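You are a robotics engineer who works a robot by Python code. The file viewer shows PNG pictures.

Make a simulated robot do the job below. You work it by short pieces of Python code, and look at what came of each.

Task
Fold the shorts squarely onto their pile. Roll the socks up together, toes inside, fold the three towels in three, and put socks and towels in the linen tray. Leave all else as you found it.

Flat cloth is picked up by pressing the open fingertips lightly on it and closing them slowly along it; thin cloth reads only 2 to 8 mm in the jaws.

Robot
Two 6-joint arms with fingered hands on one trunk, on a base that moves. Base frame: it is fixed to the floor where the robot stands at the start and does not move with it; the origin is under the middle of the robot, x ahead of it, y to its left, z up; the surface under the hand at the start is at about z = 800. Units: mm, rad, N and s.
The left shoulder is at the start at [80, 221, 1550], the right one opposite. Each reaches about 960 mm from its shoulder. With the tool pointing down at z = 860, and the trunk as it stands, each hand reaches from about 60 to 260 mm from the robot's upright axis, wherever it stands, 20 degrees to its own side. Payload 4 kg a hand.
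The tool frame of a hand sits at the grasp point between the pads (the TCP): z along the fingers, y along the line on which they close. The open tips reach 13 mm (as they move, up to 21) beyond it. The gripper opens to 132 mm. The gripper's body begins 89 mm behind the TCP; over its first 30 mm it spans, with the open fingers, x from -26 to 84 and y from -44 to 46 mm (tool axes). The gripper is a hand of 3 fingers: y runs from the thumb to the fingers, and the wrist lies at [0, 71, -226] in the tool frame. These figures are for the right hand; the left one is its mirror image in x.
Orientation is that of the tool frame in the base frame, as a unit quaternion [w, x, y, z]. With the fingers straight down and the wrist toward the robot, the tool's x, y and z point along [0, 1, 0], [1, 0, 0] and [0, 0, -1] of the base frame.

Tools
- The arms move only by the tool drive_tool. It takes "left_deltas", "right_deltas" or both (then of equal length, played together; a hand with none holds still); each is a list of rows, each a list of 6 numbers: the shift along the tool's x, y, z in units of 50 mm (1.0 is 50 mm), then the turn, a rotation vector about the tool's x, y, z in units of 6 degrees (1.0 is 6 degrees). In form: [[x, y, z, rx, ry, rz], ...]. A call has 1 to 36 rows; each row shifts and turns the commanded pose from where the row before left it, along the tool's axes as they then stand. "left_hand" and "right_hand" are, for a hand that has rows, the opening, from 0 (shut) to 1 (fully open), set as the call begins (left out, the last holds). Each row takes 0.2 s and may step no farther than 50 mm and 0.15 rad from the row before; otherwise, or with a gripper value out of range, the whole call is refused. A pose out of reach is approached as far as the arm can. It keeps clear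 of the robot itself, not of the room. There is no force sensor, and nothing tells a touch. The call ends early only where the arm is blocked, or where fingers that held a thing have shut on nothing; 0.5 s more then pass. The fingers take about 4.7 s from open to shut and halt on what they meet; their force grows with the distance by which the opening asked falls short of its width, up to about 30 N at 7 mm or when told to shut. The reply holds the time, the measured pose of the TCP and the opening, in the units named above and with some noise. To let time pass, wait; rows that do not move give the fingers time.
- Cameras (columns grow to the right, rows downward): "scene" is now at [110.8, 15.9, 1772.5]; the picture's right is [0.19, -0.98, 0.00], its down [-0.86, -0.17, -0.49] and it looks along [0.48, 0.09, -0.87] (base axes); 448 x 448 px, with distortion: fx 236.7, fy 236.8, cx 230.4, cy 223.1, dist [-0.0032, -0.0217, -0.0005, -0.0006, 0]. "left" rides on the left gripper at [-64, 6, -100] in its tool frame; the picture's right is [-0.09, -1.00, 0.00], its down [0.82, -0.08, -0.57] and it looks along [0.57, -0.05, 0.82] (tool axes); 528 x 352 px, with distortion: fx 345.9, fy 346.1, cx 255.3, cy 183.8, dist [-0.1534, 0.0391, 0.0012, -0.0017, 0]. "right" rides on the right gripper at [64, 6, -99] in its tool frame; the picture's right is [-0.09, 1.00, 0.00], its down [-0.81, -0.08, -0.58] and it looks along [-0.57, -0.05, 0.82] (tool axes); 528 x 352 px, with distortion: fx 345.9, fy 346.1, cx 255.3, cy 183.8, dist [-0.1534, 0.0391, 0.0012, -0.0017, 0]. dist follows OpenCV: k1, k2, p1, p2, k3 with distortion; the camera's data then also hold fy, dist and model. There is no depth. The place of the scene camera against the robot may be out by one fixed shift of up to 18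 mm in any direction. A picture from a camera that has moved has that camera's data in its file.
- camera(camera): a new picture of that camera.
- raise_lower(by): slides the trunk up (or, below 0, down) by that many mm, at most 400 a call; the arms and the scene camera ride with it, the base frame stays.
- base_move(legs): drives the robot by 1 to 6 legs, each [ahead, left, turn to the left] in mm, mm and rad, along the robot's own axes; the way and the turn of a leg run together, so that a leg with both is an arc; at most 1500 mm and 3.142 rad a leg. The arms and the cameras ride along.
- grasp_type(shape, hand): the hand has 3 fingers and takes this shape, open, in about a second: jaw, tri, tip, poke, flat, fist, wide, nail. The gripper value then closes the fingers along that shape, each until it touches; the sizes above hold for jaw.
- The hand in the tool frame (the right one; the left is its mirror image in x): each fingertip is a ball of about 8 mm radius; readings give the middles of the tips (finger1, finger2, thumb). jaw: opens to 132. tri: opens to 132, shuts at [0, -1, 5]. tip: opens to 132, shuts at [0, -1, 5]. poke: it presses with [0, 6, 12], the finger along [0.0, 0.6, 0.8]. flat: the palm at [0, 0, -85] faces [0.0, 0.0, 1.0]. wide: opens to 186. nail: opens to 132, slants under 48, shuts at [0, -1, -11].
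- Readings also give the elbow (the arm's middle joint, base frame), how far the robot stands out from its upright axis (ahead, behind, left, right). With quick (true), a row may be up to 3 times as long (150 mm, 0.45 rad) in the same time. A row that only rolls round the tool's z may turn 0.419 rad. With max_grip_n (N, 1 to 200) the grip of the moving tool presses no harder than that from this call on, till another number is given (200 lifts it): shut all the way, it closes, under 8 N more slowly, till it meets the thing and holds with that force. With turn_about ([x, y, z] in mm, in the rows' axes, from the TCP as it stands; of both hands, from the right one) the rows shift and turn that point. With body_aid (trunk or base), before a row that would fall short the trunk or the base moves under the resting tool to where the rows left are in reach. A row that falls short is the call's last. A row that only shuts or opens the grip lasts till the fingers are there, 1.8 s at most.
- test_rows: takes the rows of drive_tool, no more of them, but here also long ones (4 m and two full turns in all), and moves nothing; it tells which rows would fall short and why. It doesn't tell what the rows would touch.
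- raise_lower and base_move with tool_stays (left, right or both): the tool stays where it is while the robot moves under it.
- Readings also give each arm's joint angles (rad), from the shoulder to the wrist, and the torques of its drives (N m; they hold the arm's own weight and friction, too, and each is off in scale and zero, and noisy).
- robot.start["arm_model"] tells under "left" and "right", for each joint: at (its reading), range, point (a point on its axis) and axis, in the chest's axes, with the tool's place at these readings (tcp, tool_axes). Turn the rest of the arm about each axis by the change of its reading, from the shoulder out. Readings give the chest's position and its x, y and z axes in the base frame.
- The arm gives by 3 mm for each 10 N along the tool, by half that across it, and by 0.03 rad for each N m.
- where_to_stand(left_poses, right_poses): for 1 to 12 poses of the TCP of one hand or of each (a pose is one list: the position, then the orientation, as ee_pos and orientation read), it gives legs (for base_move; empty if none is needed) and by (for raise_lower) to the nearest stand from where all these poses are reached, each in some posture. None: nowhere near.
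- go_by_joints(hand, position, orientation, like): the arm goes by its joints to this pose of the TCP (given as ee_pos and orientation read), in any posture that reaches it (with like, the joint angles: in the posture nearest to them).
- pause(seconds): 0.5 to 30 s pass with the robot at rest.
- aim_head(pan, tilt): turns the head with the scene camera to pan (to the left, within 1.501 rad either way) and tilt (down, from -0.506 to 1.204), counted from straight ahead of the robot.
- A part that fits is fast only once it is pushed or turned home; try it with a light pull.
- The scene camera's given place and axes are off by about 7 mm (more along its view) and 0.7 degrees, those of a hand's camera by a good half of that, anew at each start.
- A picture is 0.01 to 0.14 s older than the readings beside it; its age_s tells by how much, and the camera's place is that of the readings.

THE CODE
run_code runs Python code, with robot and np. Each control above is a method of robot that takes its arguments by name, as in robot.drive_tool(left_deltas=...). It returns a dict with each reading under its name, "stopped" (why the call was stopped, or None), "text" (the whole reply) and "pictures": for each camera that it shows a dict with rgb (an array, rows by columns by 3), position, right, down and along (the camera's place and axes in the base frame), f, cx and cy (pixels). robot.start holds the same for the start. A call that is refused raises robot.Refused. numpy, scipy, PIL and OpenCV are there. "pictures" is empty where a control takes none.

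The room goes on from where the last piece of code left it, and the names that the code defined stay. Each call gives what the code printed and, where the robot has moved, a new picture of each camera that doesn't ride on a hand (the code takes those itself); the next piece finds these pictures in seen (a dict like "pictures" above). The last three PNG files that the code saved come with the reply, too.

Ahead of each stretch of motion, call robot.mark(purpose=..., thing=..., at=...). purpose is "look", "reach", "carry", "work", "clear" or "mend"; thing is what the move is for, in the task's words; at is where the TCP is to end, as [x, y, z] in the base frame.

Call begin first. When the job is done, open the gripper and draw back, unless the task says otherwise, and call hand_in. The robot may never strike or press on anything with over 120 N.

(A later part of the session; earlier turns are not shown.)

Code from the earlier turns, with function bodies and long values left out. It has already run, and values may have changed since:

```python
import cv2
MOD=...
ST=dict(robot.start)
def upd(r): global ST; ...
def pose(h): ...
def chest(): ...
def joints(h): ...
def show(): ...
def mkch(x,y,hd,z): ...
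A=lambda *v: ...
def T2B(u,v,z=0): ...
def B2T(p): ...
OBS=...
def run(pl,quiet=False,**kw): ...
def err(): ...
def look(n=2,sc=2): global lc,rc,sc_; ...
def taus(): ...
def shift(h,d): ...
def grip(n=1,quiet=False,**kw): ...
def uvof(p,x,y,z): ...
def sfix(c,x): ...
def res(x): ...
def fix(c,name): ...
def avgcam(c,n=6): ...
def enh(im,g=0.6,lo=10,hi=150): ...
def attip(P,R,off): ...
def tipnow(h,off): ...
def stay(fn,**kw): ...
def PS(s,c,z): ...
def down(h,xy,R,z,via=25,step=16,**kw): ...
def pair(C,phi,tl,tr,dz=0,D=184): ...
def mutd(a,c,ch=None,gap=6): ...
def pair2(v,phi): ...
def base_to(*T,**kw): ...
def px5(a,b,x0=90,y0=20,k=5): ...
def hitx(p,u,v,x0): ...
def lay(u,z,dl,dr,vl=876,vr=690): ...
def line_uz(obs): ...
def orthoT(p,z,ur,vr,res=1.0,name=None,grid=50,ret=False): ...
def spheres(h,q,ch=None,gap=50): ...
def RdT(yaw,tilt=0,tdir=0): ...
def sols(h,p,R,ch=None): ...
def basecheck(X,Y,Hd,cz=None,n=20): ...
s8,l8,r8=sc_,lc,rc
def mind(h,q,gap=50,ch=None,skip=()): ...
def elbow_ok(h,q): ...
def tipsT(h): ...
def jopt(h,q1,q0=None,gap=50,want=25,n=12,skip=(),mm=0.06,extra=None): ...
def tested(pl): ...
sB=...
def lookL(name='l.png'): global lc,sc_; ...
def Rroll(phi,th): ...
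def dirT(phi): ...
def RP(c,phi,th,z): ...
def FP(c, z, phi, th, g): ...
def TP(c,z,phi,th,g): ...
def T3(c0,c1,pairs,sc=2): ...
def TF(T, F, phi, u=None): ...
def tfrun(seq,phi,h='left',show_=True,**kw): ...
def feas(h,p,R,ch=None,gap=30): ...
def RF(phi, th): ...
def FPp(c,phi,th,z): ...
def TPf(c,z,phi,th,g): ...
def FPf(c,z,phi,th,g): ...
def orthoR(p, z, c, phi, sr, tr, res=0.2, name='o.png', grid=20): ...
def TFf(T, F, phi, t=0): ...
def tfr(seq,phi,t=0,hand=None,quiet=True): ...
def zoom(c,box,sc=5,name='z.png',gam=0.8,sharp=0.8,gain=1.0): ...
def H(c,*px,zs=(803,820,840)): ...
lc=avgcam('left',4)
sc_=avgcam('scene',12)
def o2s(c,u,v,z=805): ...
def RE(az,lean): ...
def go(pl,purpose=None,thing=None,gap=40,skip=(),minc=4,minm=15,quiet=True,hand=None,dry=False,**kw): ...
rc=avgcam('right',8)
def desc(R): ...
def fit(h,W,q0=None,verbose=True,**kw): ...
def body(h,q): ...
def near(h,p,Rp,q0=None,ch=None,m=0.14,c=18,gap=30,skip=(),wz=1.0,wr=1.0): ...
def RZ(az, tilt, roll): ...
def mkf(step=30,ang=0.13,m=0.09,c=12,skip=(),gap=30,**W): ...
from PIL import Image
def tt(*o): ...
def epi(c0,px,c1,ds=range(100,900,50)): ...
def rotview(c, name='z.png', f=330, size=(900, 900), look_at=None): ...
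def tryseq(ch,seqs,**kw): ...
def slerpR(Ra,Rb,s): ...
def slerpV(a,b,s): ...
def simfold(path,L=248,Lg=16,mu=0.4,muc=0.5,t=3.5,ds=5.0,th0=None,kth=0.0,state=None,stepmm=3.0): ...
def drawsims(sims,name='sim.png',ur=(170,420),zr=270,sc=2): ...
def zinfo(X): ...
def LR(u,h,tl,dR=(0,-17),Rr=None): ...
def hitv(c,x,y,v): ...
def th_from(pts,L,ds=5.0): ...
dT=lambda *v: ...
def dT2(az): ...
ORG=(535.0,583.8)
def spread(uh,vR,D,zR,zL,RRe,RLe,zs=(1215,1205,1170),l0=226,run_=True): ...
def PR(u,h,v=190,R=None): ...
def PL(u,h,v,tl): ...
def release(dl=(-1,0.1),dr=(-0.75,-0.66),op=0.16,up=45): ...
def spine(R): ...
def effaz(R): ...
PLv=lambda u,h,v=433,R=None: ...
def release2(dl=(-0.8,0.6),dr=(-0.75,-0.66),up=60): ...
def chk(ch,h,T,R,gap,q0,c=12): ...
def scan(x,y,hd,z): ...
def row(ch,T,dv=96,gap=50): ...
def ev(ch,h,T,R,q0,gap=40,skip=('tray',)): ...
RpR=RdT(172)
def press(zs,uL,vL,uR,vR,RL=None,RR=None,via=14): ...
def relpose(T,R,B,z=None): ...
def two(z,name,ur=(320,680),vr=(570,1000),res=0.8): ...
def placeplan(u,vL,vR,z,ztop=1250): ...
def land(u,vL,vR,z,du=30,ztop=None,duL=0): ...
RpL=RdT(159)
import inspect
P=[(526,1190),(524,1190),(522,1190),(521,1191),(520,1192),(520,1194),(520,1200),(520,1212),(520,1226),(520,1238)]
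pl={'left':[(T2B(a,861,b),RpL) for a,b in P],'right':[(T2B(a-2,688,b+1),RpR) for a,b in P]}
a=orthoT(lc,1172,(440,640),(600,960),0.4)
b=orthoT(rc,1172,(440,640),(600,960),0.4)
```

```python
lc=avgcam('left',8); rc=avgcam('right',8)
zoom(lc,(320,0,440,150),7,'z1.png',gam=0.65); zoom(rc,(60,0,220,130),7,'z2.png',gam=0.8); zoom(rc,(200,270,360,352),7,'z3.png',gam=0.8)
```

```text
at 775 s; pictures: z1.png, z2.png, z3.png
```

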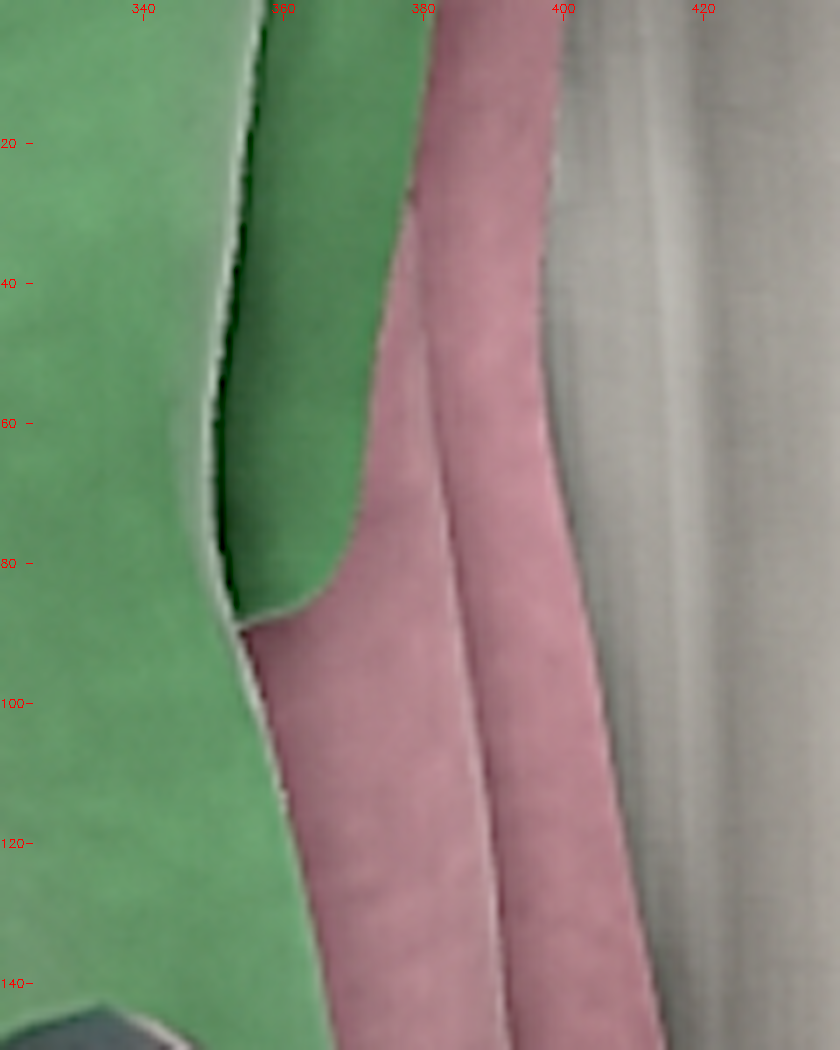

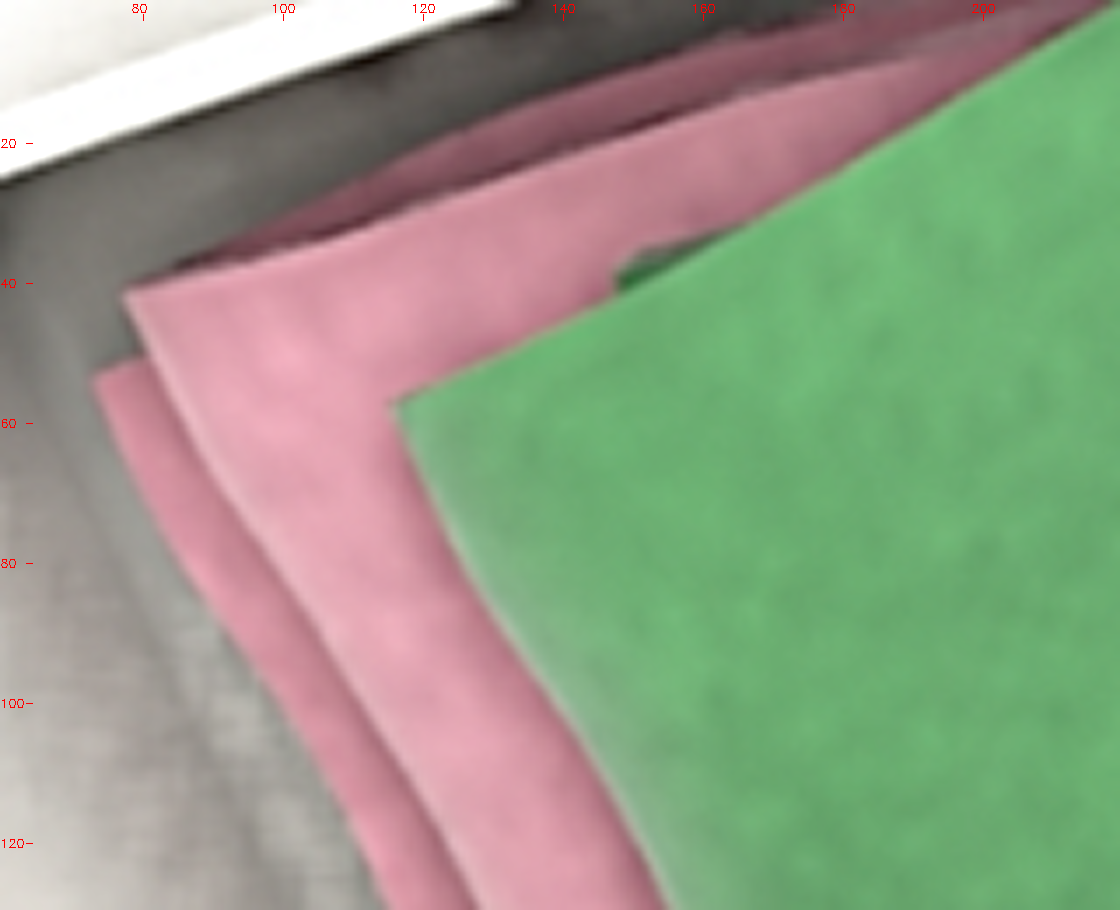

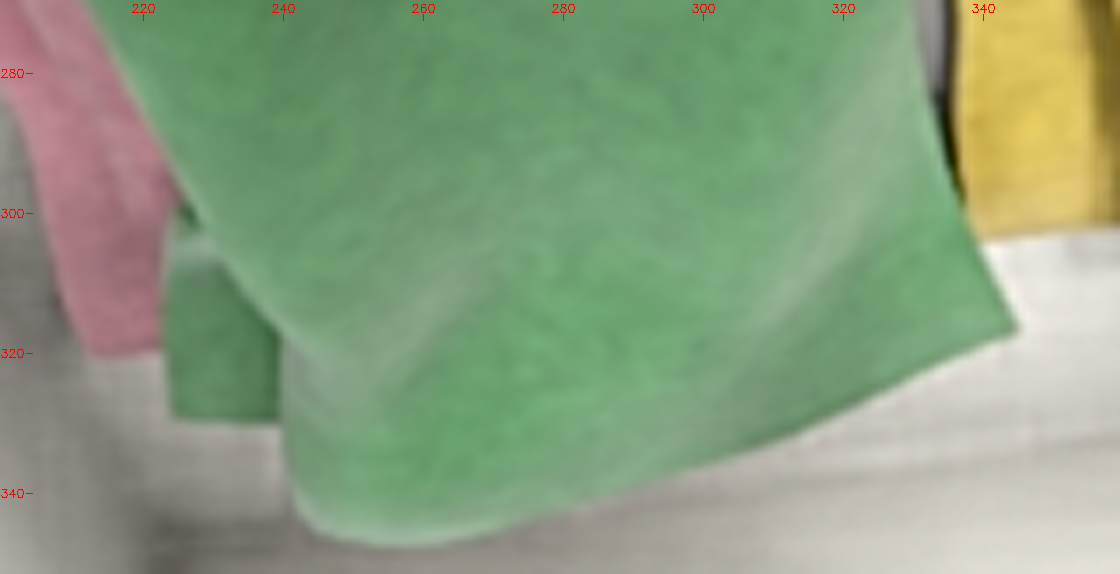

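```python
print(ORG)
OBS.pop('green',None)
OBS['stack']=((395,630,1130),(612,905,1165)); OBS['gstack']=((490,640,1130),(600,905,1190))
qL=joints('left')
for st in ((212,-130,0,1583),(255,-130,0,1583),(255,-200,0,1583),(255,-130,-10,1583),(212,-130,0,1500),(245,-60,-5,1500),(245,0,-10,1480)):
    ch=mkch(*st); q=qL; out=[]
    for z in (1290,1000,880,822):
        a=near('left',T2B(442,265,z),RF(118,-8),q,ch=ch,m=0.1,c=10,gap=120,skip=('socks',)); q=a[0]; out.append((z,round(a[2],1),round(a[3],1)))
    print(st,out,q.round(2))
print('tray')
for st in ((165,132,10.3,1583),(242,137,10.3,1583),(200,137,0,1583),(200,180,0,1583),(200,200,-8,1583)):
    ch=mkch(*st)
    for yaw in (90,100,110):
        q=qL; out=[]
        for v,z in ((800,1320),(800,1260),(730,1180),(780,1175)):
            a=near('left',T2B(436,v,z),RF(yaw,-10),q,ch=ch,m=0.1,c=10,gap=60,skip=('socks','stack','gstack','tray','shelf')); q=a[0]; out.append((round(a[2],1),round(a[3],1)))
        print(st,yaw,out,q.round(2))
```

```text
(535.0, 583.8)
(212, -130, 0, 1583) [(1290, np.float64(0.0), np.float64(0.0)), (1000, np.float64(0.0), np.float64(0.0)), (880, np.float64(11.6), np.float64(0.0)), (822, np.float64(37.7), np.float64(20.9))] [-0.3   0.46  0.45  1.49 -0.34  0.66]
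(255, -130, 0, 1583) [(1290, np.float64(0.0), np.float64(0.0)), (1000, np.float64(0.0), np.float64(0.0)), (880, np.float64(0.1), np.float64(0.0)), (822, np.float64(20.6), np.float64(0.1))] [-0.3   0.47  0.45  1.15 -0.31  1.38]
(255, -200, 0, 1583) [(1290, np.float64(3.4), np.float64(0.0)), (1000, np.float64(0.0), np.float64(0.0)), (880, np.float64(0.1), np.float64(0.0)), (822, np.float64(12.4), np.float64(0.0))] [-0.16  0.5   0.45  0.84 -0.5   1.61]
(255, -130, -10, 1583) [(1290, np.float64(4.2), np.float64(0.0)), (1000, np.float64(0.0), np.float64(0.0)), (880, np.float64(0.0), np.float64(0.0)), (822, np.float64(3.7), np.float64(0.0))] [-0.09  0.52  0.45  0.68 -0.59  1.88]
(212, -130, 0, 1500) [(1290, np.float64(3.8), np.float64(0.0)), (1000, np.float64(0.0), np.float64(0.0)), (880, np.float64(0.0), np.float64(0.0)), (822, np.float64(4.8), np.float64(0.0))] [-0.26  0.68  0.45  0.58 -0.71  2.01]
(245, -60, -5, 1500) [(1290, np.float64(7.0), np.float64(0.0)), (1000, np.float64(0.0), np.float64(0.0)), (880, np.float64(0.0), np.float64(0.0)), (822, np.float64(0.0), np.float64(0.0))] [-0.3   0.59  0.62  0.45 -0.8   2.26]
(245, 0, -10, 1480) [(1290, np.float64(7.4), np.float64(0.0)), (1000, np.float64(0.0), np.float64(0.0)), (880, np.float64(0.0), np.float64(0.0)), (822, np.float64(0.0), np.float64(0.0))] [-0.31  0.57  0.72  0.37 -0.83  2.43]
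tray
(165, 132, 10.3, 1583) 90 [(np.float64(20.6), np.float64(0.0)), (np.float64(12.7), np.float64(0.0)), (np.float64(0.0), np.float64(0.0)), (np.float64(0.0), np.float64(0.0))] [-0.03  0.79  1.07  0.55 -1.86  1.65]
(165, 132, 10.3, 1583) 100 [(np.float64(14.6), np.float64(0.0)), (np.float64(5.7), np.float64(0.0)), (np.float64(0.0), np.float64(0.0)), (np.float64(0.0), np.float64(0.0))] [-0.03  0.77  1.1   0.54 -1.79  1.81]
(165, 132, 10.3, 1583) 110 [(np.float64(8.4), np.float64(0.0)), (np.float64(0.0), np.float64(0.0)), (np.float64(0.0), np.float64(0.0)), (np.float64(0.0), np.float64(0.0))] [-0.03  0.76  1.14  0.51 -1.72  1.96]
(242, 137, 10.3, 1583) 90 [(np.float64(30.8), np.float64(0.0)), (np.float64(28.4), np.float64(0.0)), (np.float64(14.6), np.float64(0.0)), (np.float64(18.7), np.float64(0.0))] [ 0.02  0.57  1.45  0.66 -1.91  2.02]
(242, 137, 10.3, 1583) 100 [(np.float64(24.7), np.float64(0.0)), (np.float64(20.7), np.float64(0.0)), (np.float64(5.7), np.float64(0.0)), (np.float64(9.6), np.float64(0.0))] [-0.    0.58  1.45  0.59 -1.91  2.04]
(242, 137, 10.3, 1583) 110 [(np.float64(19.9), np.float64(0.0)), (np.float64(13.2), np.float64(0.0)), (np.float64(3.6), np.float64(0.0)), (np.float64(3.5), np.float64(0.0))] [-0.02  0.58  1.46  0.54 -1.91  2.05]
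(200, 137, 0, 1583) 90 [(np.float64(45.7), np.float64(0.1)), (np.float64(28.0), np.float64(0.0)), (np.float64(14.6), np.float64(0.0)), (np.float64(18.2), np.float64(0.0))] [ 0.22  0.57  1.45  0.65 -1.91  1.99]
(200, 137, 0, 1583) 100 [(np.float64(24.8), np.float64(0.0)), (np.float64(20.3), np.float64(0.0)), (np.float64(5.5), np.float64(0.0)), (np.float64(8.9), np.float64(0.0))] [ 0.19  0.58  1.46  0.59 -1.91  2.01]
(200, 137, 0, 1583) 110 [(np.float64(20.1), np.float64(0.0)), (np.float64(12.9), np.float64(0.0)), (np.float64(3.1), np.float64(0.0)), (np.float64(2.8), np.float64(0.0))] [ 0.18  0.58  1.46  0.54 -1.9   2.03]
(200, 180, 0, 1583) 90 [(np.float64(47.2), np.float64(0.2)), (np.float64(26.7), np.float64(0.0)), (np.float64(10.4), np.float64(0.0)), (np.float64(16.3), np.float64(0.0))] [ 0.14  0.57  1.45  0.64 -1.91  2.04]
(200, 180, 0, 1583) 100 [(np.float64(23.3), np.float64(0.0)), (np.float64(19.1), np.float64(0.0)), (np.float64(2.5), np.float64(0.0)), (np.float64(7.4), np.float64(0.0))] [ 0.11  0.58  1.46  0.57 -1.91  2.05]
(200, 180, 0, 1583) 110 [(np.float64(18.7), np.float64(0.0)), (np.float64(11.6), np.float64(0.0)), (np.float64(3.6), np.float64(0.0)), (np.float64(4.2), np.float64(0.0))] [ 0.1   0.58  1.46  0.52 -1.89  2.1 ]
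(200, 200, -8, 1583) 90 [(np.float64(45.5), np.float64(0.1)), (np.float64(46.1), np.float64(0.1)), (np.float64(29.2), np.float64(0.1)), (np.float64(35.2), np.float64(0.1))] [ 0.35  0.57  1.39  0.82 -1.91  2.31]
(200, 200, -8, 1583) 100 [(np.float64(37.5), np.float64(0.1)), (np.float64(37.6), np.float64(0.1)), (np.float64(21.8), np.float64(0.0)), (np.float64(27.8), np.float64(0.1))] [ 0.32  0.57  1.42  0.72 -1.91  2.36]
(200, 200, -8, 1583) 110 [(np.float64(29.8), np.float64(0.0)), (np.float64(29.7), np.float64(0.1)), (np.float64(15.4), np.float64(0.0)), (np.float64(20.9), np.float64(0.0))] [ 0.28  0.57  1.44  0.61 -1.91  2.39]
at 775 s; pictures: none, as the robot has not moved
```

```python
Bs=(238,-70,-5); chs=mkch(245,-70,-5,1490)
qR=joints('right'); qL=joints('left')
for (T,R) in (((330,120,1200),RdT(150,10,30)),((300,150,1050),RdT(130,20,28)),((290,170,950),RdT(118,28,28)),((300,180,915),RdT(118,35,28))):
    a=near('right',T2B(*T),R,qR,ch=chs,m=0.1,c=10,gap=120); qR=a[0]
    cam=T2B(*T)+a[1]@A(64,6,-99); d=a[1].T@(T2B(410,250,825)-cam); d/=np.linalg.norm(d)
    print(T,round(a[2],1),round(a[3],1),qR.round(2),'body',round(body('right',qR)),'cam',B2T(cam).round(0),'px',round(255+346*(d@A(-.09,1,0))/(d@A(-.57,-.05,.82))),round(184+346*(d@A(-.81,-.08,-.58))/(d@A(-.57,-.05,.82))))
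for z in (1200,1050,930,822):
    a=near('left',T2B(442,265,z),RF(118,-8),qL,ch=chs,m=0.1,c=10,gap=120,skip=('socks',)); qL=a[0]; print(z,round(a[2],1),qL.round(2))
print(MOD['left']['rng'],MOD['right']['rng'])
```

```text
(330, 120, 1200) 0.0 0.0 [-0.27  0.33  2.24 -0.35 -1.82 -2.67] body 179 cam [ 279.   59. 1287.] px 281 73
(300, 150, 1050) 0.1 0.0 [-0.38 -0.05  2.16 -0.54 -1.46 -2.04] body 92 cam [ 221.   99. 1121.] px 282 85
(290, 170, 950) 0.0 0.0 [-0.44 -0.18  1.96 -0.63 -1.24 -1.55] body 79 cam [ 196.  127. 1007.] px 278 122
(300, 180, 915) 0.0 0.0 [-0.45 -0.21  1.85 -0.69 -1.03 -1.36] body 78 cam [201. 134. 959.] px 274 123
1200 0.0 [-0.28  0.69  1.63  0.34 -1.85  2.67]
1050 0.0 [-0.28  0.51  1.47  0.33 -1.52  2.56]
930 0.0 [-0.28  0.46  1.2   0.35 -1.22  2.45]
822 0.0 [-0.28  0.55  0.73  0.43 -0.86  2.28]
[[-1.87  1.87]
 [-1.15  2.16]
 [ 0.03  2.57]
 [-2.86  2.86]
 [-2.01  2.01]
 [-3.    3.  ]] [[-1.87  1.87]
 [-1.15  2.16]
 [ 0.03  2.57]
 [-2.86  2.86]
 [-2.01  2.01]
 [-3.    3.  ]]
at 775 s; pictures: none, as the robot has not moved
```

```python
SK=('tray','shelf','stack','gstack')
pl=mkf(left=[(T2B(515,856,1272),RpL),(T2B(485,845,1298),RdT(150))],right=[(T2B(505,675,1272),RpR),(T2B(440,600,1300),RpR)],step=30,m=0.08,c=8,gap=45,skip=SK)
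go(pl,'clear','towels',gap=45,skip=SK)
basecheck(245,-70,-5)
look(3)
```

```text
left n6 err 0.000 margin 0.28 clear 19@0; right n6 err 0.000 margin 0.22 clear 60@0
  mutual (42, 'wrist', 'wrist', 0)
left {'lwall': (29, 'wrist', np.float64(0.0)), 'pile': (44, 'elbow', np.float64(0.0))}
right {}
at 776 s; pictures: scene, hands.png
```

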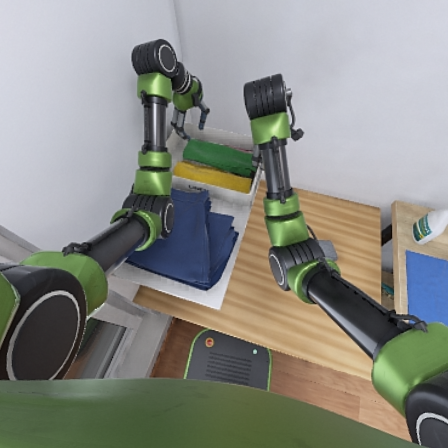

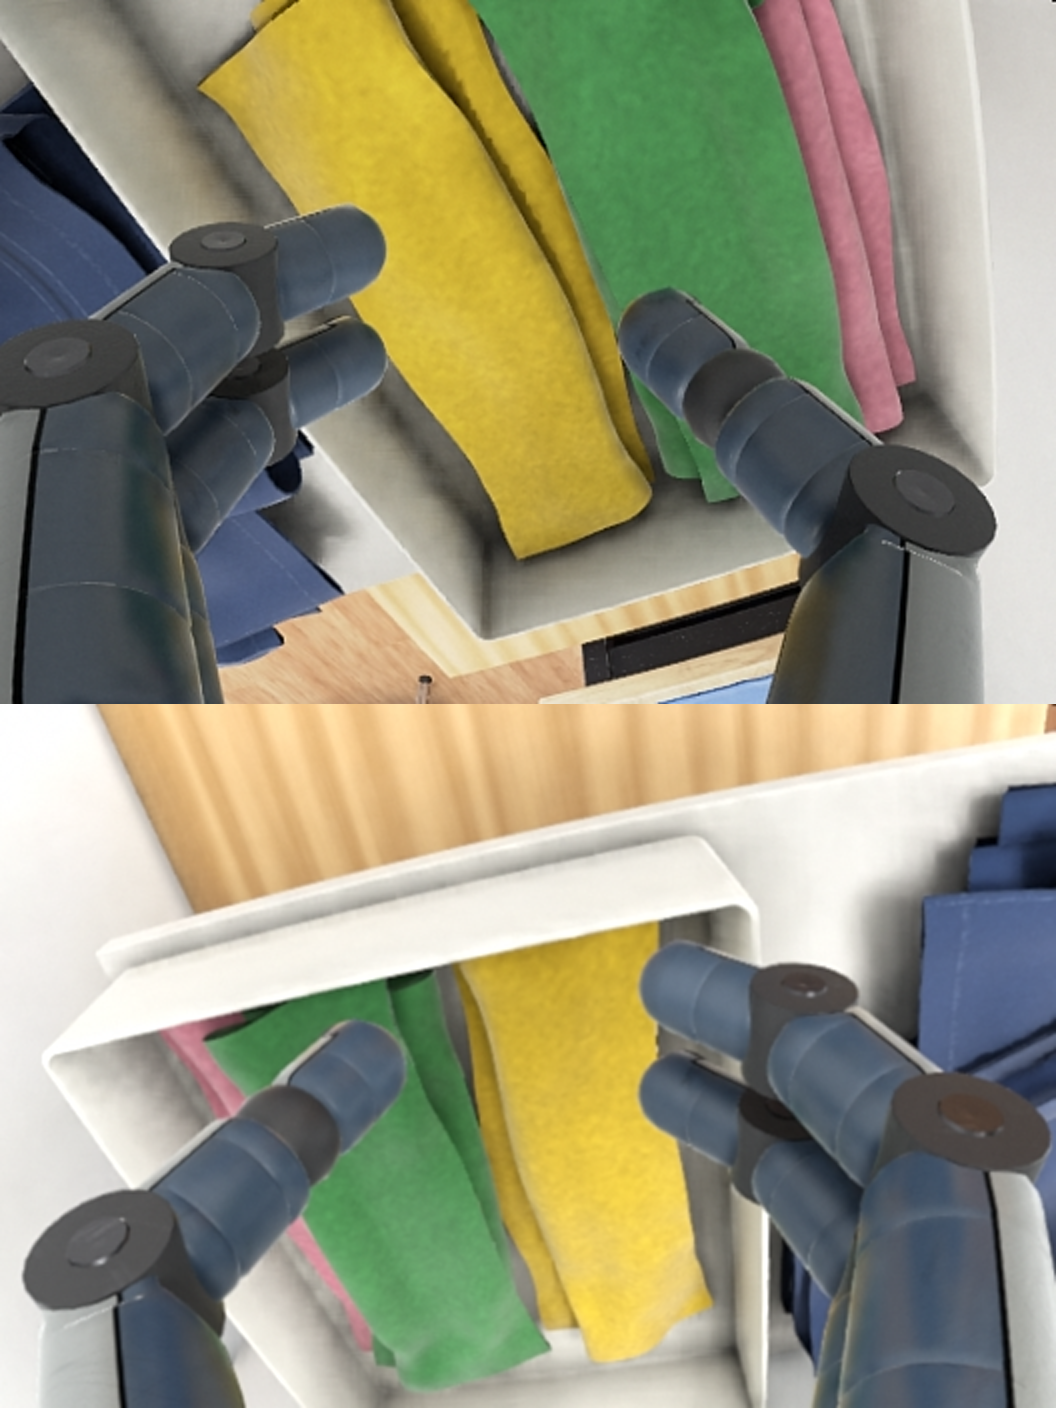

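```python
robot.mark(purpose='reach',thing='socks',at=[float(x) for x in T2B(442,265,930)])
r=base_to(Bs); show(); print(B2T(pose('left')[0]),B2T(pose('right')[0]))
c,Rc_=chest(); basecheck(c[0],c[1],np.degrees(np.arctan2(Rc_[1,0],Rc_[0,0])),cz=1490,n=2)
look(2)
```

```text
t 778.8 stopped None base [240.9, -69.8, -0.073] chest [246.2, -68.1, 1583.1]
left [946.9, 112.7, 1298.3] gap 42.8 q [ 0.1   0.71  1.6   0.46 -1.73  2.61] tau [-0.24 20.95  7.49  0.36  0.42  0.03]
right [855.8, -112.9, 1298.0] gap 42.2 q [-0.48  0.64  1.73 -0.47 -1.78 -2.64] tau [ 0.1  20.46  7.47 -0.4   0.28  0.41]
[ 533.52  459.35 1298.3 ] [ 427.66  240.29 1298.  ]
left {'shelf': (59, 'elbow', np.float64(0.0)), 'pile': (30, 'elbow', np.float64(0.0))}
right {}
at 779 s; pictures: scene, hands.png
```

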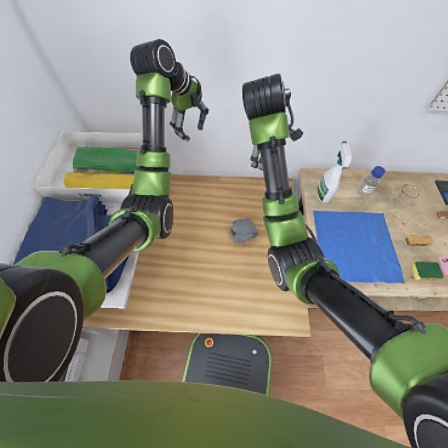

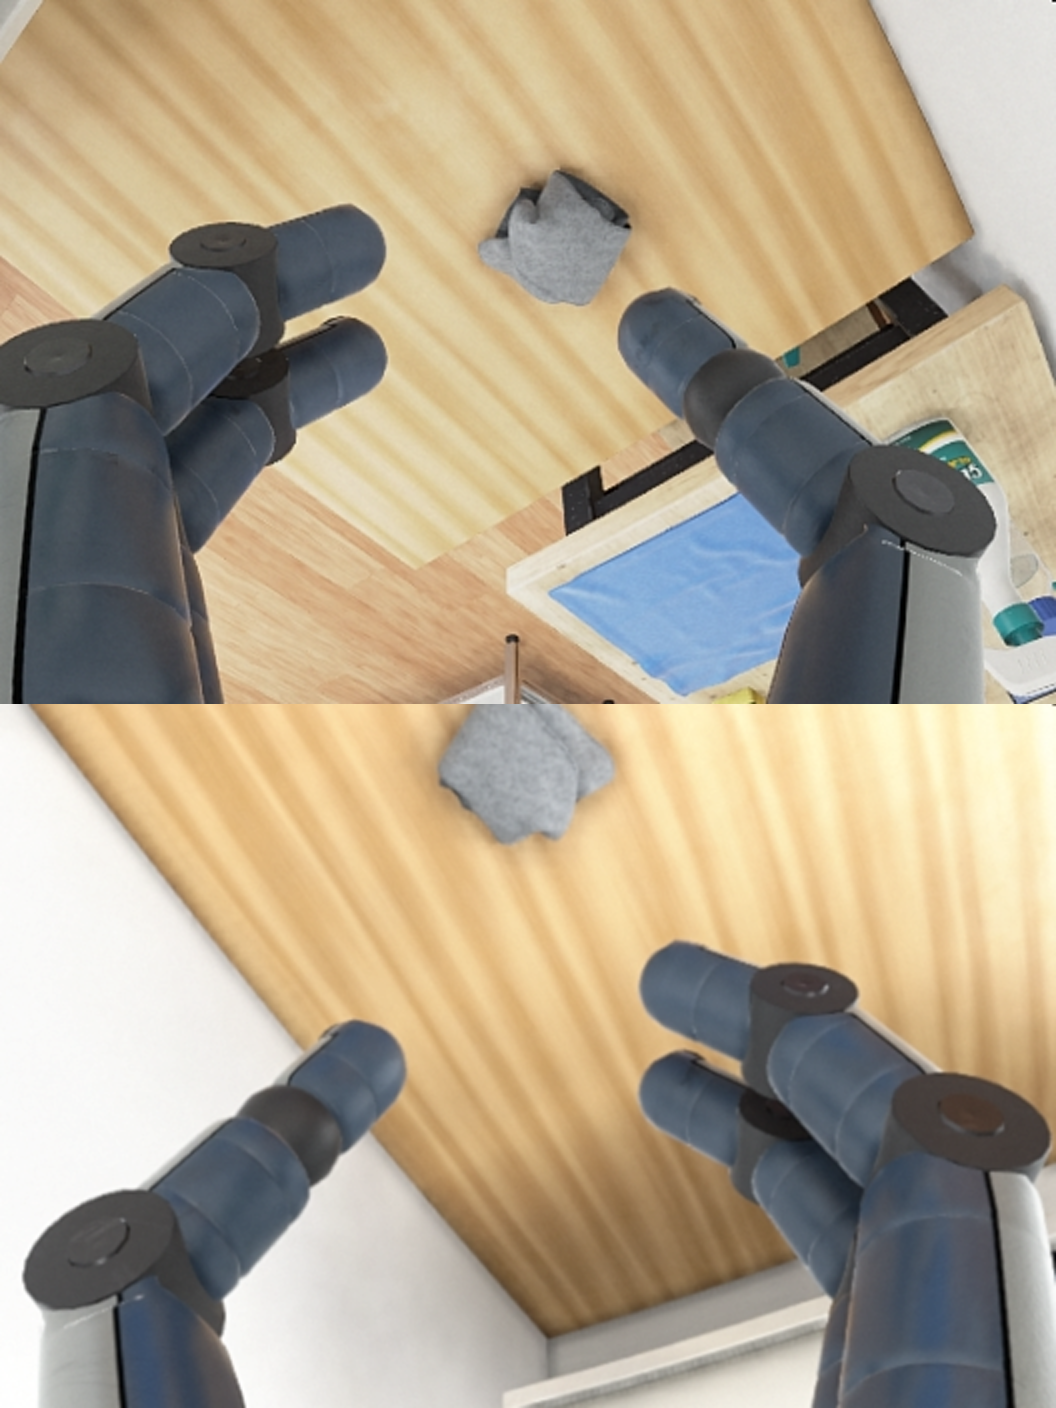

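```python
orthoT(lc,835,(350,530),(170,360),0.25,'o1.png',grid=20)
upd(robot.raise_lower(by=-93)); print(ST['chest position'])
RRv=RdT(118,36,28)
pl=mkf(left=[(T2B(480,360,1080),RdT(134)),(T2B(444,272,960),RF(118,-8))],right=[(T2B(320,165,1070),RdT(145,14,28)),(T2B(290,172,915),RRv)],step=32,m=0.1,c=10,gap=120)
go(pl,'reach','socks',gap=120,left_hand=0.95,right_hand=0.95)
show(); look(4)
```

```text
[246.3, -69.5, 1490.3]
left n13 err 0.000 margin 0.29 clear 32@0; right n13 err 0.000 margin 0.23 clear 101@12
  mutual (132, 'wrist', 'wrist', 0)
t 784.3 stopped None base [240.9, -69.8, -0.073] chest [243.4, -71.1, 1490.5]
left [868.7, -82.4, 960.8] gap 125.8 q [-0.29  0.46  1.29  0.34 -1.3   2.47] tau [ 0.2  17.68  8.69  0.32  0.26 -0.05]
right [724.0, -187.6, 912.8] gap 125.5 q [-0.43 -0.26  1.87 -0.71 -0.99 -1.33] tau [ 0.28  5.92  8.39 -0.59  0.24  0.57]
at 784 s; pictures: scene, o1.png, hands.png
```

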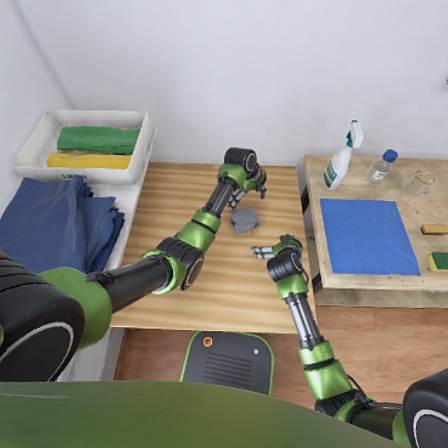

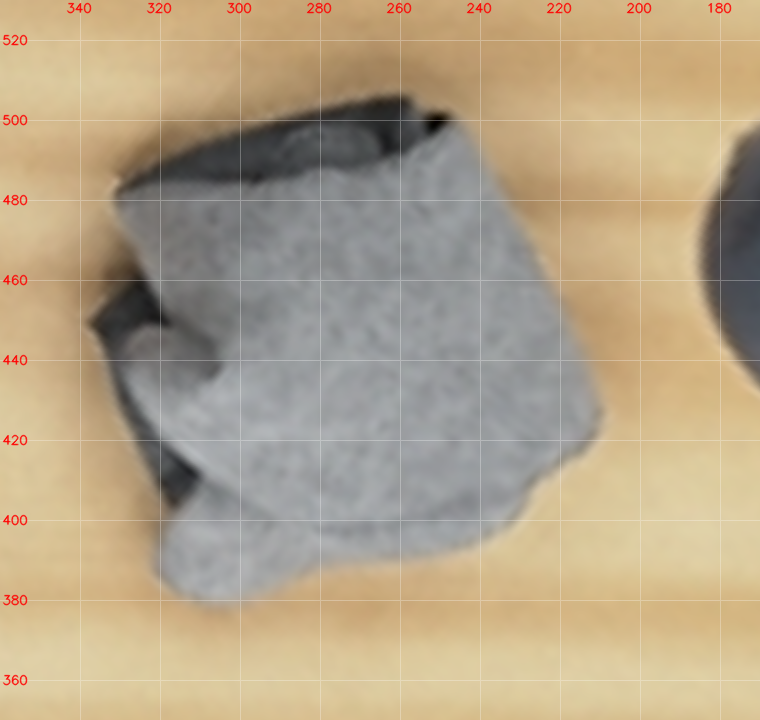

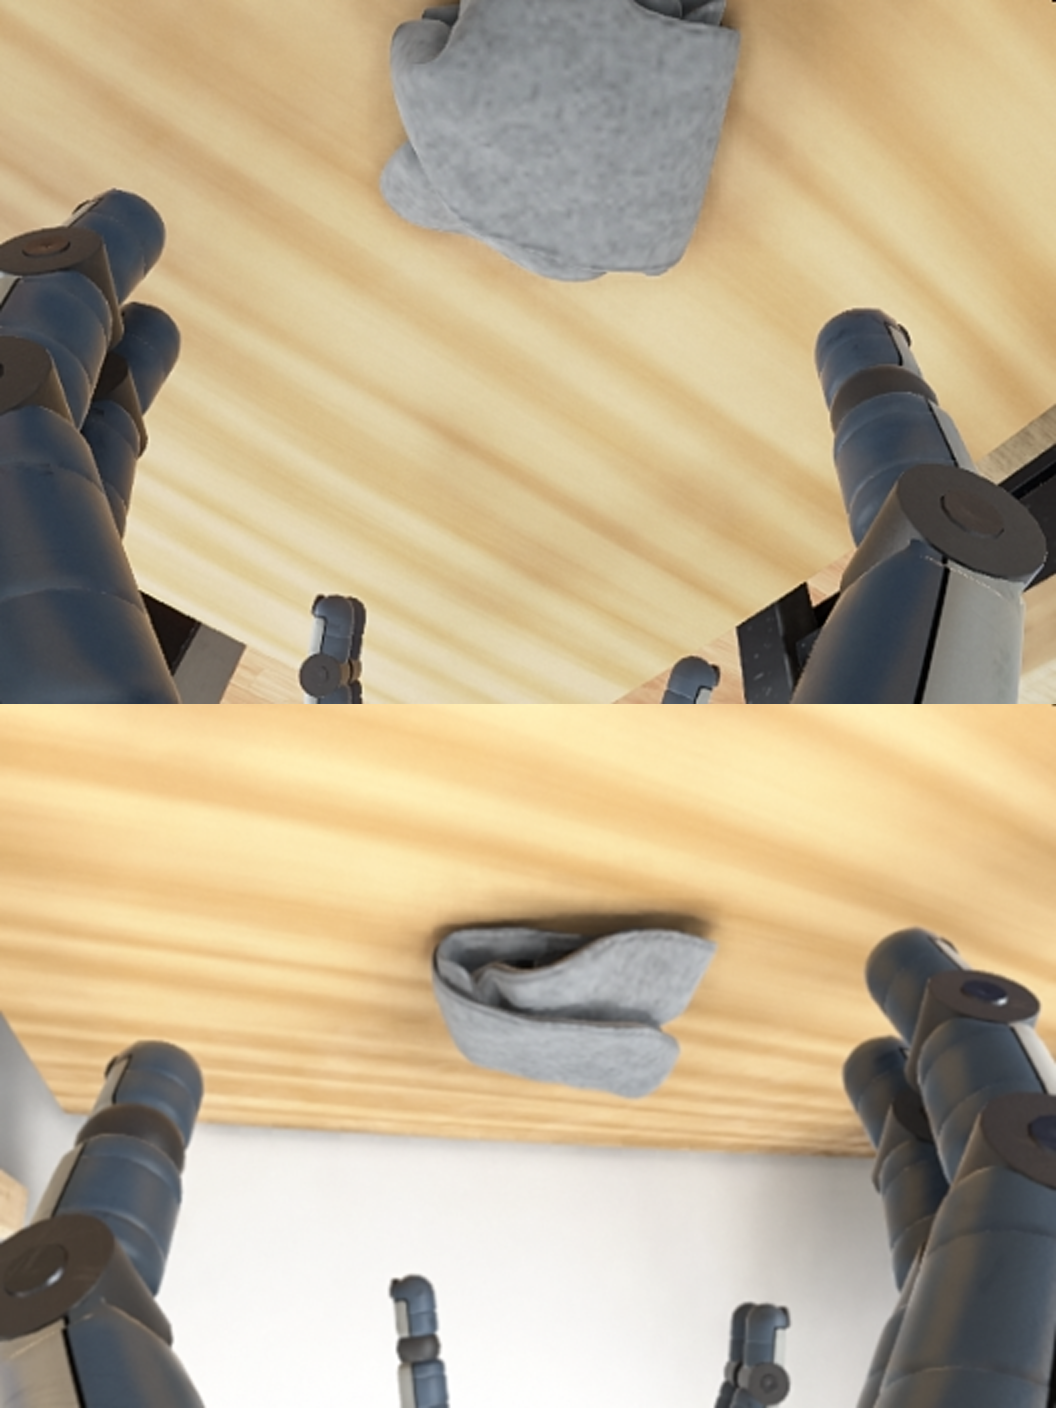

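```python
rc=avgcam('right',16); lc=avgcam('left',12)
def upz(c,box,sc=7,name='z.png',gam=0.8,sharp=1.0,rot=True):
    im=np.asarray(c['rgb']).astype(np.float32)[box[1]:box[3],box[0]:box[2]]
    im=cv2.resize(im,None,fx=sc,fy=sc,interpolation=cv2.INTER_CUBIC); im=im+sharp*(im-cv2.GaussianBlur(im,(0,0),sc*1.5))
    im=(255*(np.clip(im,0,255)/255)**gam).astype(np.uint8)
    if rot: im=im[::-1,::-1]
    Image.fromarray(np.ascontiguousarray(im)).save(name)
upz(rc,(205,95,370,210),7,'z1.png',gam=0.75); upz(lc,(180,0,380,150),5,'z2.png',gam=0.8,rot=False)
zoom(sc_,(220,195,270,245),16,'z3.png')
```

```text
at 784 s; pictures: z1.png, z2.png, z3.png
```

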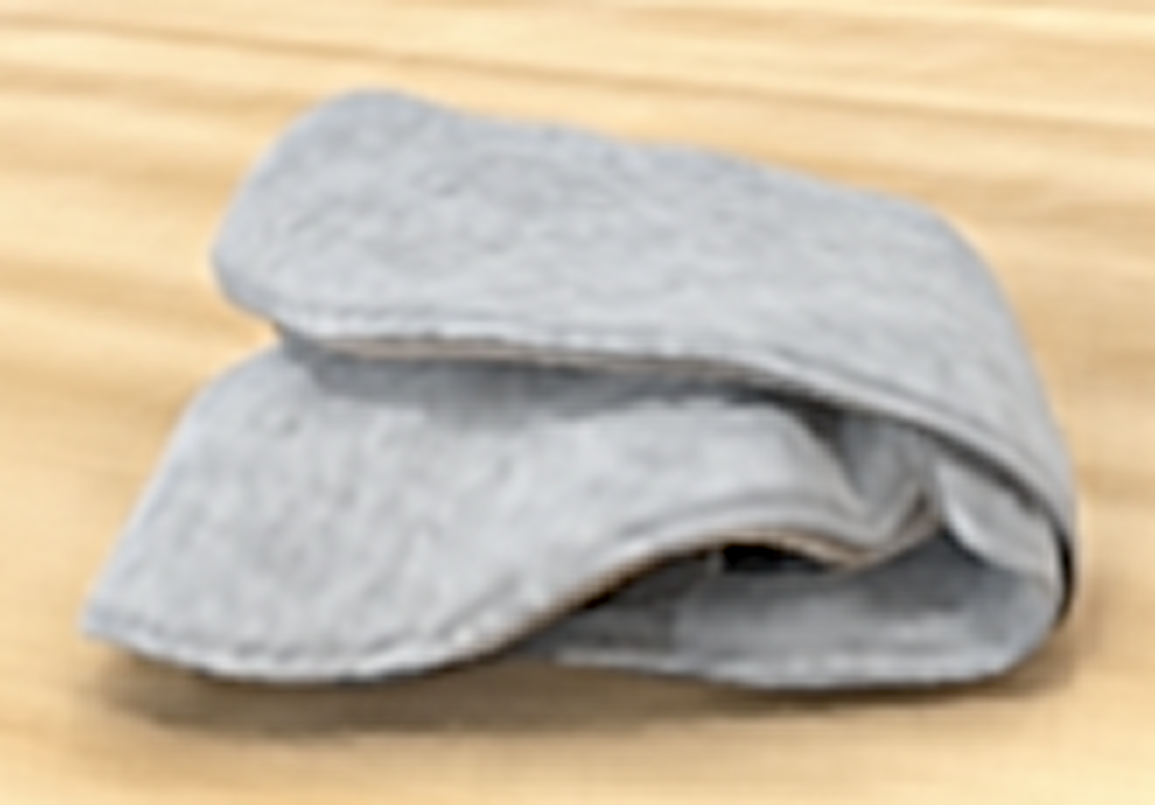

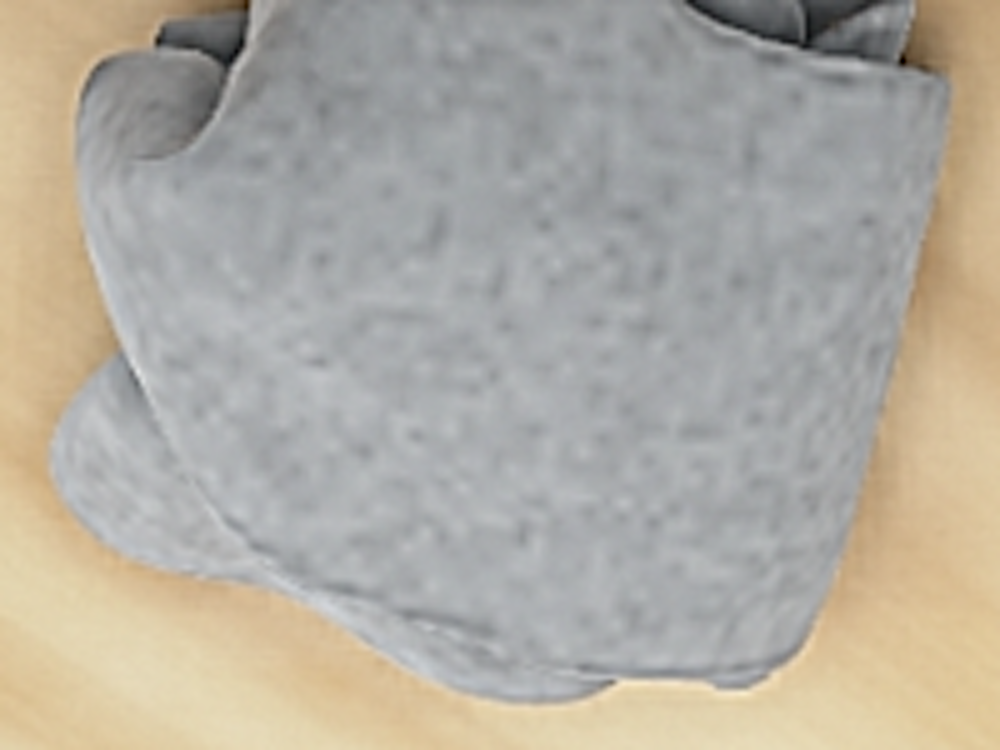

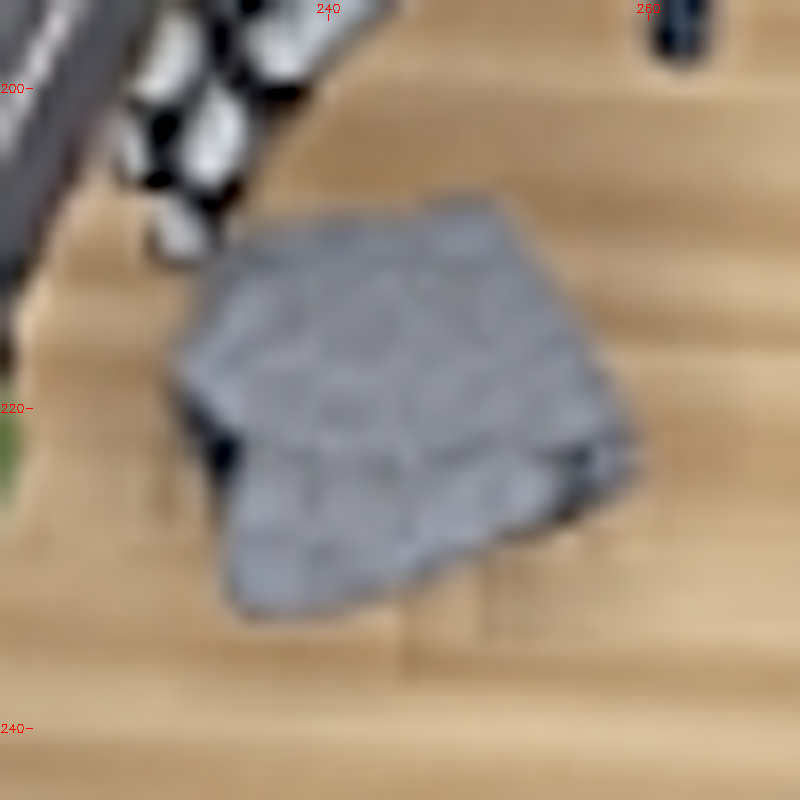

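```python
import os,time
print([(f,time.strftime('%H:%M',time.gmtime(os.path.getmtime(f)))) for f in sorted(os.listdir('.'),key=os.path.getmtime)])
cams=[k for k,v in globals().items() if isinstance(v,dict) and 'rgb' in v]
print(cams)
s0=robot.start['pictures']['scene']
orthoT(s0,805,(0,780),(0,980),1.0,'o1.png')
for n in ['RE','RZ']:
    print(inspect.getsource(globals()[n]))
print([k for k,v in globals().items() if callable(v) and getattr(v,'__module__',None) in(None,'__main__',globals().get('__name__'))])
```

```text
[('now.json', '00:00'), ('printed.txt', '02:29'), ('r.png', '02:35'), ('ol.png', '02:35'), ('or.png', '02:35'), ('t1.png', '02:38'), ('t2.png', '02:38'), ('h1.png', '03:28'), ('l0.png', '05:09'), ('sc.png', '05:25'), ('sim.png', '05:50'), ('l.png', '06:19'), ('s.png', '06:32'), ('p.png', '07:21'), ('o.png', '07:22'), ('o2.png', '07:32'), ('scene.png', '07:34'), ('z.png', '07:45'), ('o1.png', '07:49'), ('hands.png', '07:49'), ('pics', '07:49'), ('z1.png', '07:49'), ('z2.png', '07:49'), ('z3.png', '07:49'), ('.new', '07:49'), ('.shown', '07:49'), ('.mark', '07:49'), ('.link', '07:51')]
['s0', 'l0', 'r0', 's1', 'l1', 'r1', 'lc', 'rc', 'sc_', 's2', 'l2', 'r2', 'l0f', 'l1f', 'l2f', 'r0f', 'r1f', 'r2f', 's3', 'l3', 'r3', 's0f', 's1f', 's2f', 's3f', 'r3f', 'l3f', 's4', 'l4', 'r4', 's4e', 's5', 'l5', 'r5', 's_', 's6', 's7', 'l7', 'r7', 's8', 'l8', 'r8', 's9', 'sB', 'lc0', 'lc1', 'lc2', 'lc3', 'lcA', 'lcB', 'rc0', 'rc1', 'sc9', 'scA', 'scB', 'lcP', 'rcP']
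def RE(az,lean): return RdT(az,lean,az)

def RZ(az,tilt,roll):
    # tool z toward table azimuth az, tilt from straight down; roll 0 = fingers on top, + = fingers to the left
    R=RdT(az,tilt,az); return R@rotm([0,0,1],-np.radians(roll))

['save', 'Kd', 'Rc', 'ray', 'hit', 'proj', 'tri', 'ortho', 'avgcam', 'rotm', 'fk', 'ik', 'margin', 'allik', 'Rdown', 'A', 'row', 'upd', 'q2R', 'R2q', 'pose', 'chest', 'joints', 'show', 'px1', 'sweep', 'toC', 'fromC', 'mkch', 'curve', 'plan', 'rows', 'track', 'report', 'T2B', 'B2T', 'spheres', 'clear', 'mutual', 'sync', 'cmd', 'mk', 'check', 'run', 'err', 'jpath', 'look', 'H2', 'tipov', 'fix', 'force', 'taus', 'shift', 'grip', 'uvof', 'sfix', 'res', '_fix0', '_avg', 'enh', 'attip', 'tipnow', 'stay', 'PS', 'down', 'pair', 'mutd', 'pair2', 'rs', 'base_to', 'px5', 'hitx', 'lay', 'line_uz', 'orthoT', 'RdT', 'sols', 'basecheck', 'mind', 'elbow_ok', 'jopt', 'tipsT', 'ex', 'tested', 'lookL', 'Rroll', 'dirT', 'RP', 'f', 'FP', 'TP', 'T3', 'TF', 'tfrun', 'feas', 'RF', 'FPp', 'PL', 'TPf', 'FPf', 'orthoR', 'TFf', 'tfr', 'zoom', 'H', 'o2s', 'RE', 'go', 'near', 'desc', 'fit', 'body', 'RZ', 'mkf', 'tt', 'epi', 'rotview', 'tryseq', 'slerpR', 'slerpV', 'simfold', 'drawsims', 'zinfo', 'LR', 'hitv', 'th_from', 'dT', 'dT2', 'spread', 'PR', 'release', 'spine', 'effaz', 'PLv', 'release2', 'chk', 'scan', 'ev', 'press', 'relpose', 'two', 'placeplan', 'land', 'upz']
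at 784 s; pictures: o1.png
```

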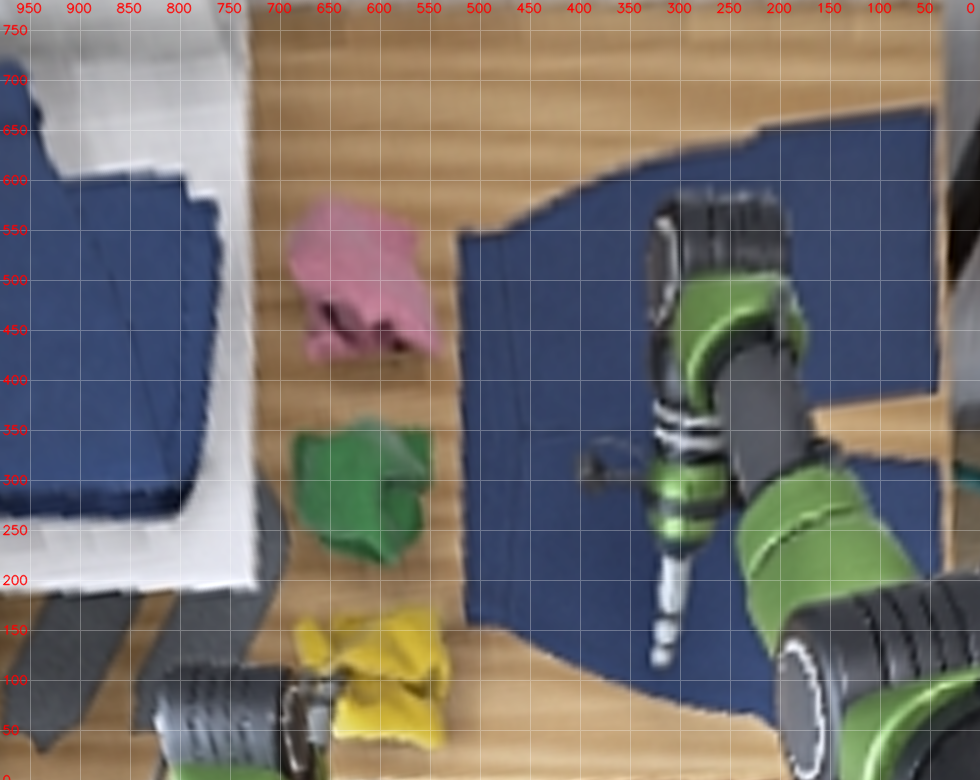

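```python
names=['s7','l7','r7','s8','l8','r8','s9','sB','lc0','lc1','lc2','lc3','lcA','lcB','rc0','rc1','sc9','scA','scB','lcP']
T=[]
for n in names:
    im=cv2.resize(np.asarray(globals()[n]['rgb']).astype('uint8'),(330,260)); im=im.copy(); cv2.putText(im,n,(4,18),0,0.6,(255,0,0),2); T.append(im)
Image.fromarray(np.vstack([np.hstack(T[i:i+4]) for i in range(0,20,4)])).save('o1.png')
```

```text
at 784 s; pictures: o1.png
```

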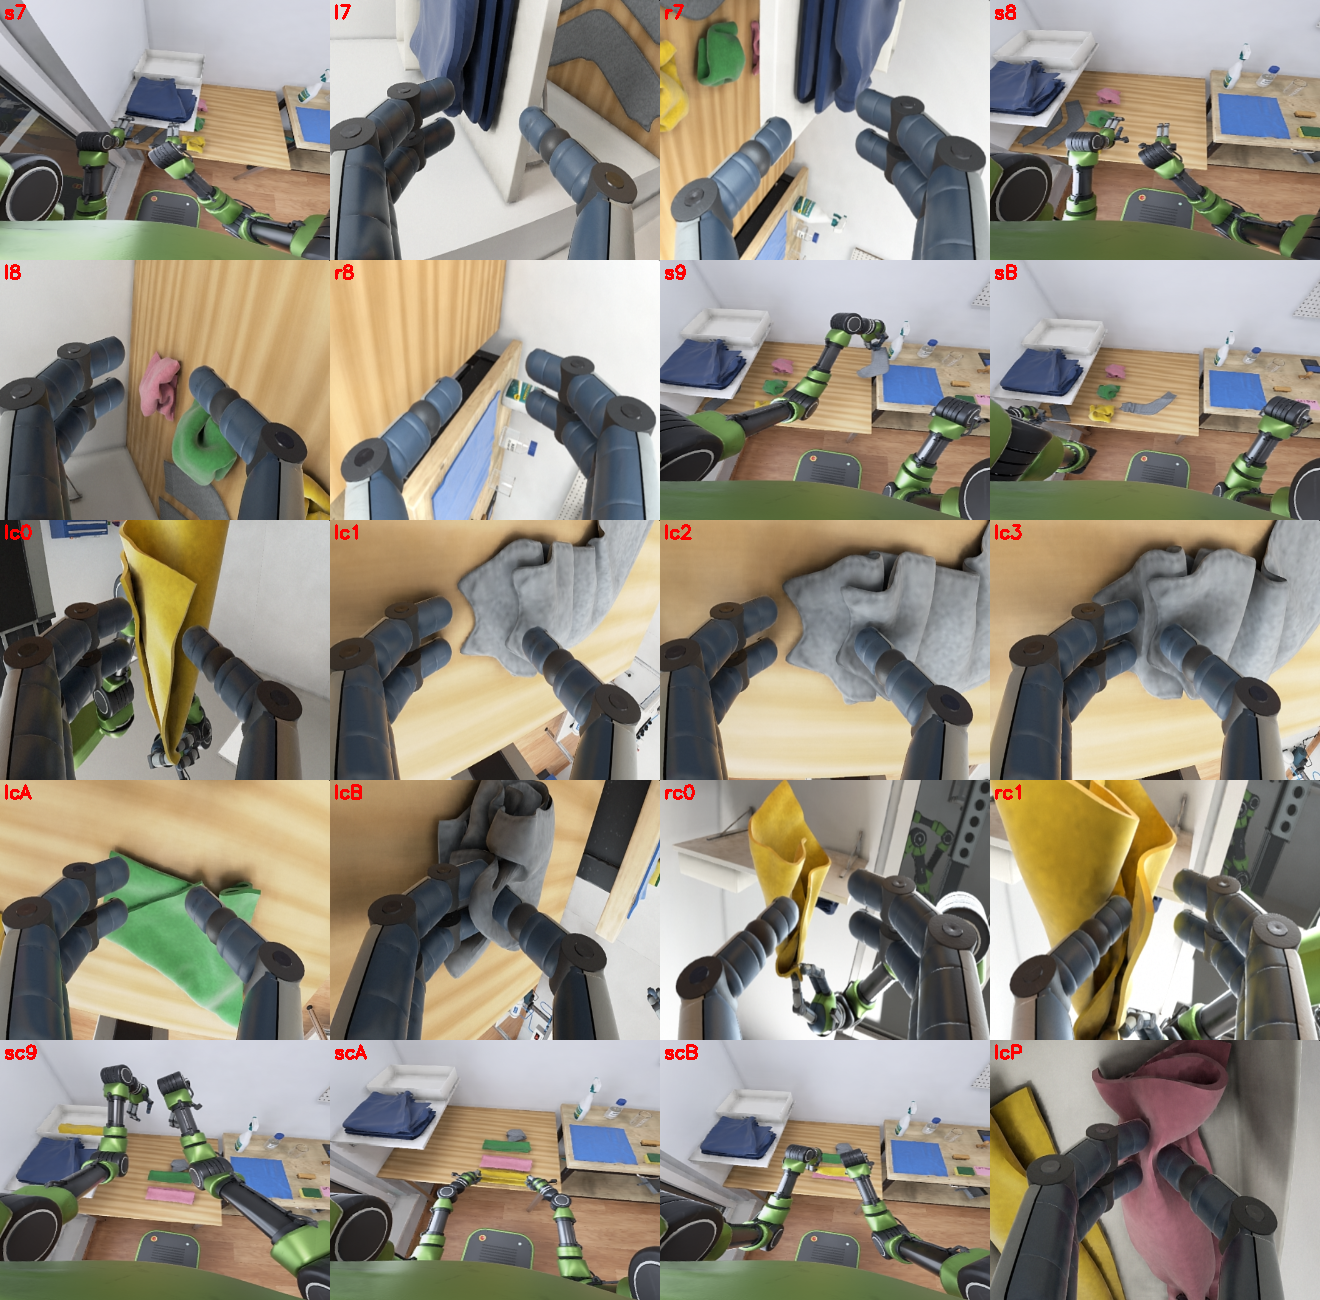

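```python
a=orthoT(s8,803,(0,520),(600,1000),0.6); b=orthoT(sB,803,(60,420),(60,560),0.6)
Image.fromarray(a).save('o1.png'); Image.fromarray(b).save('o2.png')
print(sorted(os.listdir('pics'))[-5:],len(os.listdir('pics')))
```

```text
['997_left.png', '998_scene.json', '998_scene.png', '999_scene.json', '999_scene.png'] 4728
at 784 s; pictures: o1.png, o2.png
```

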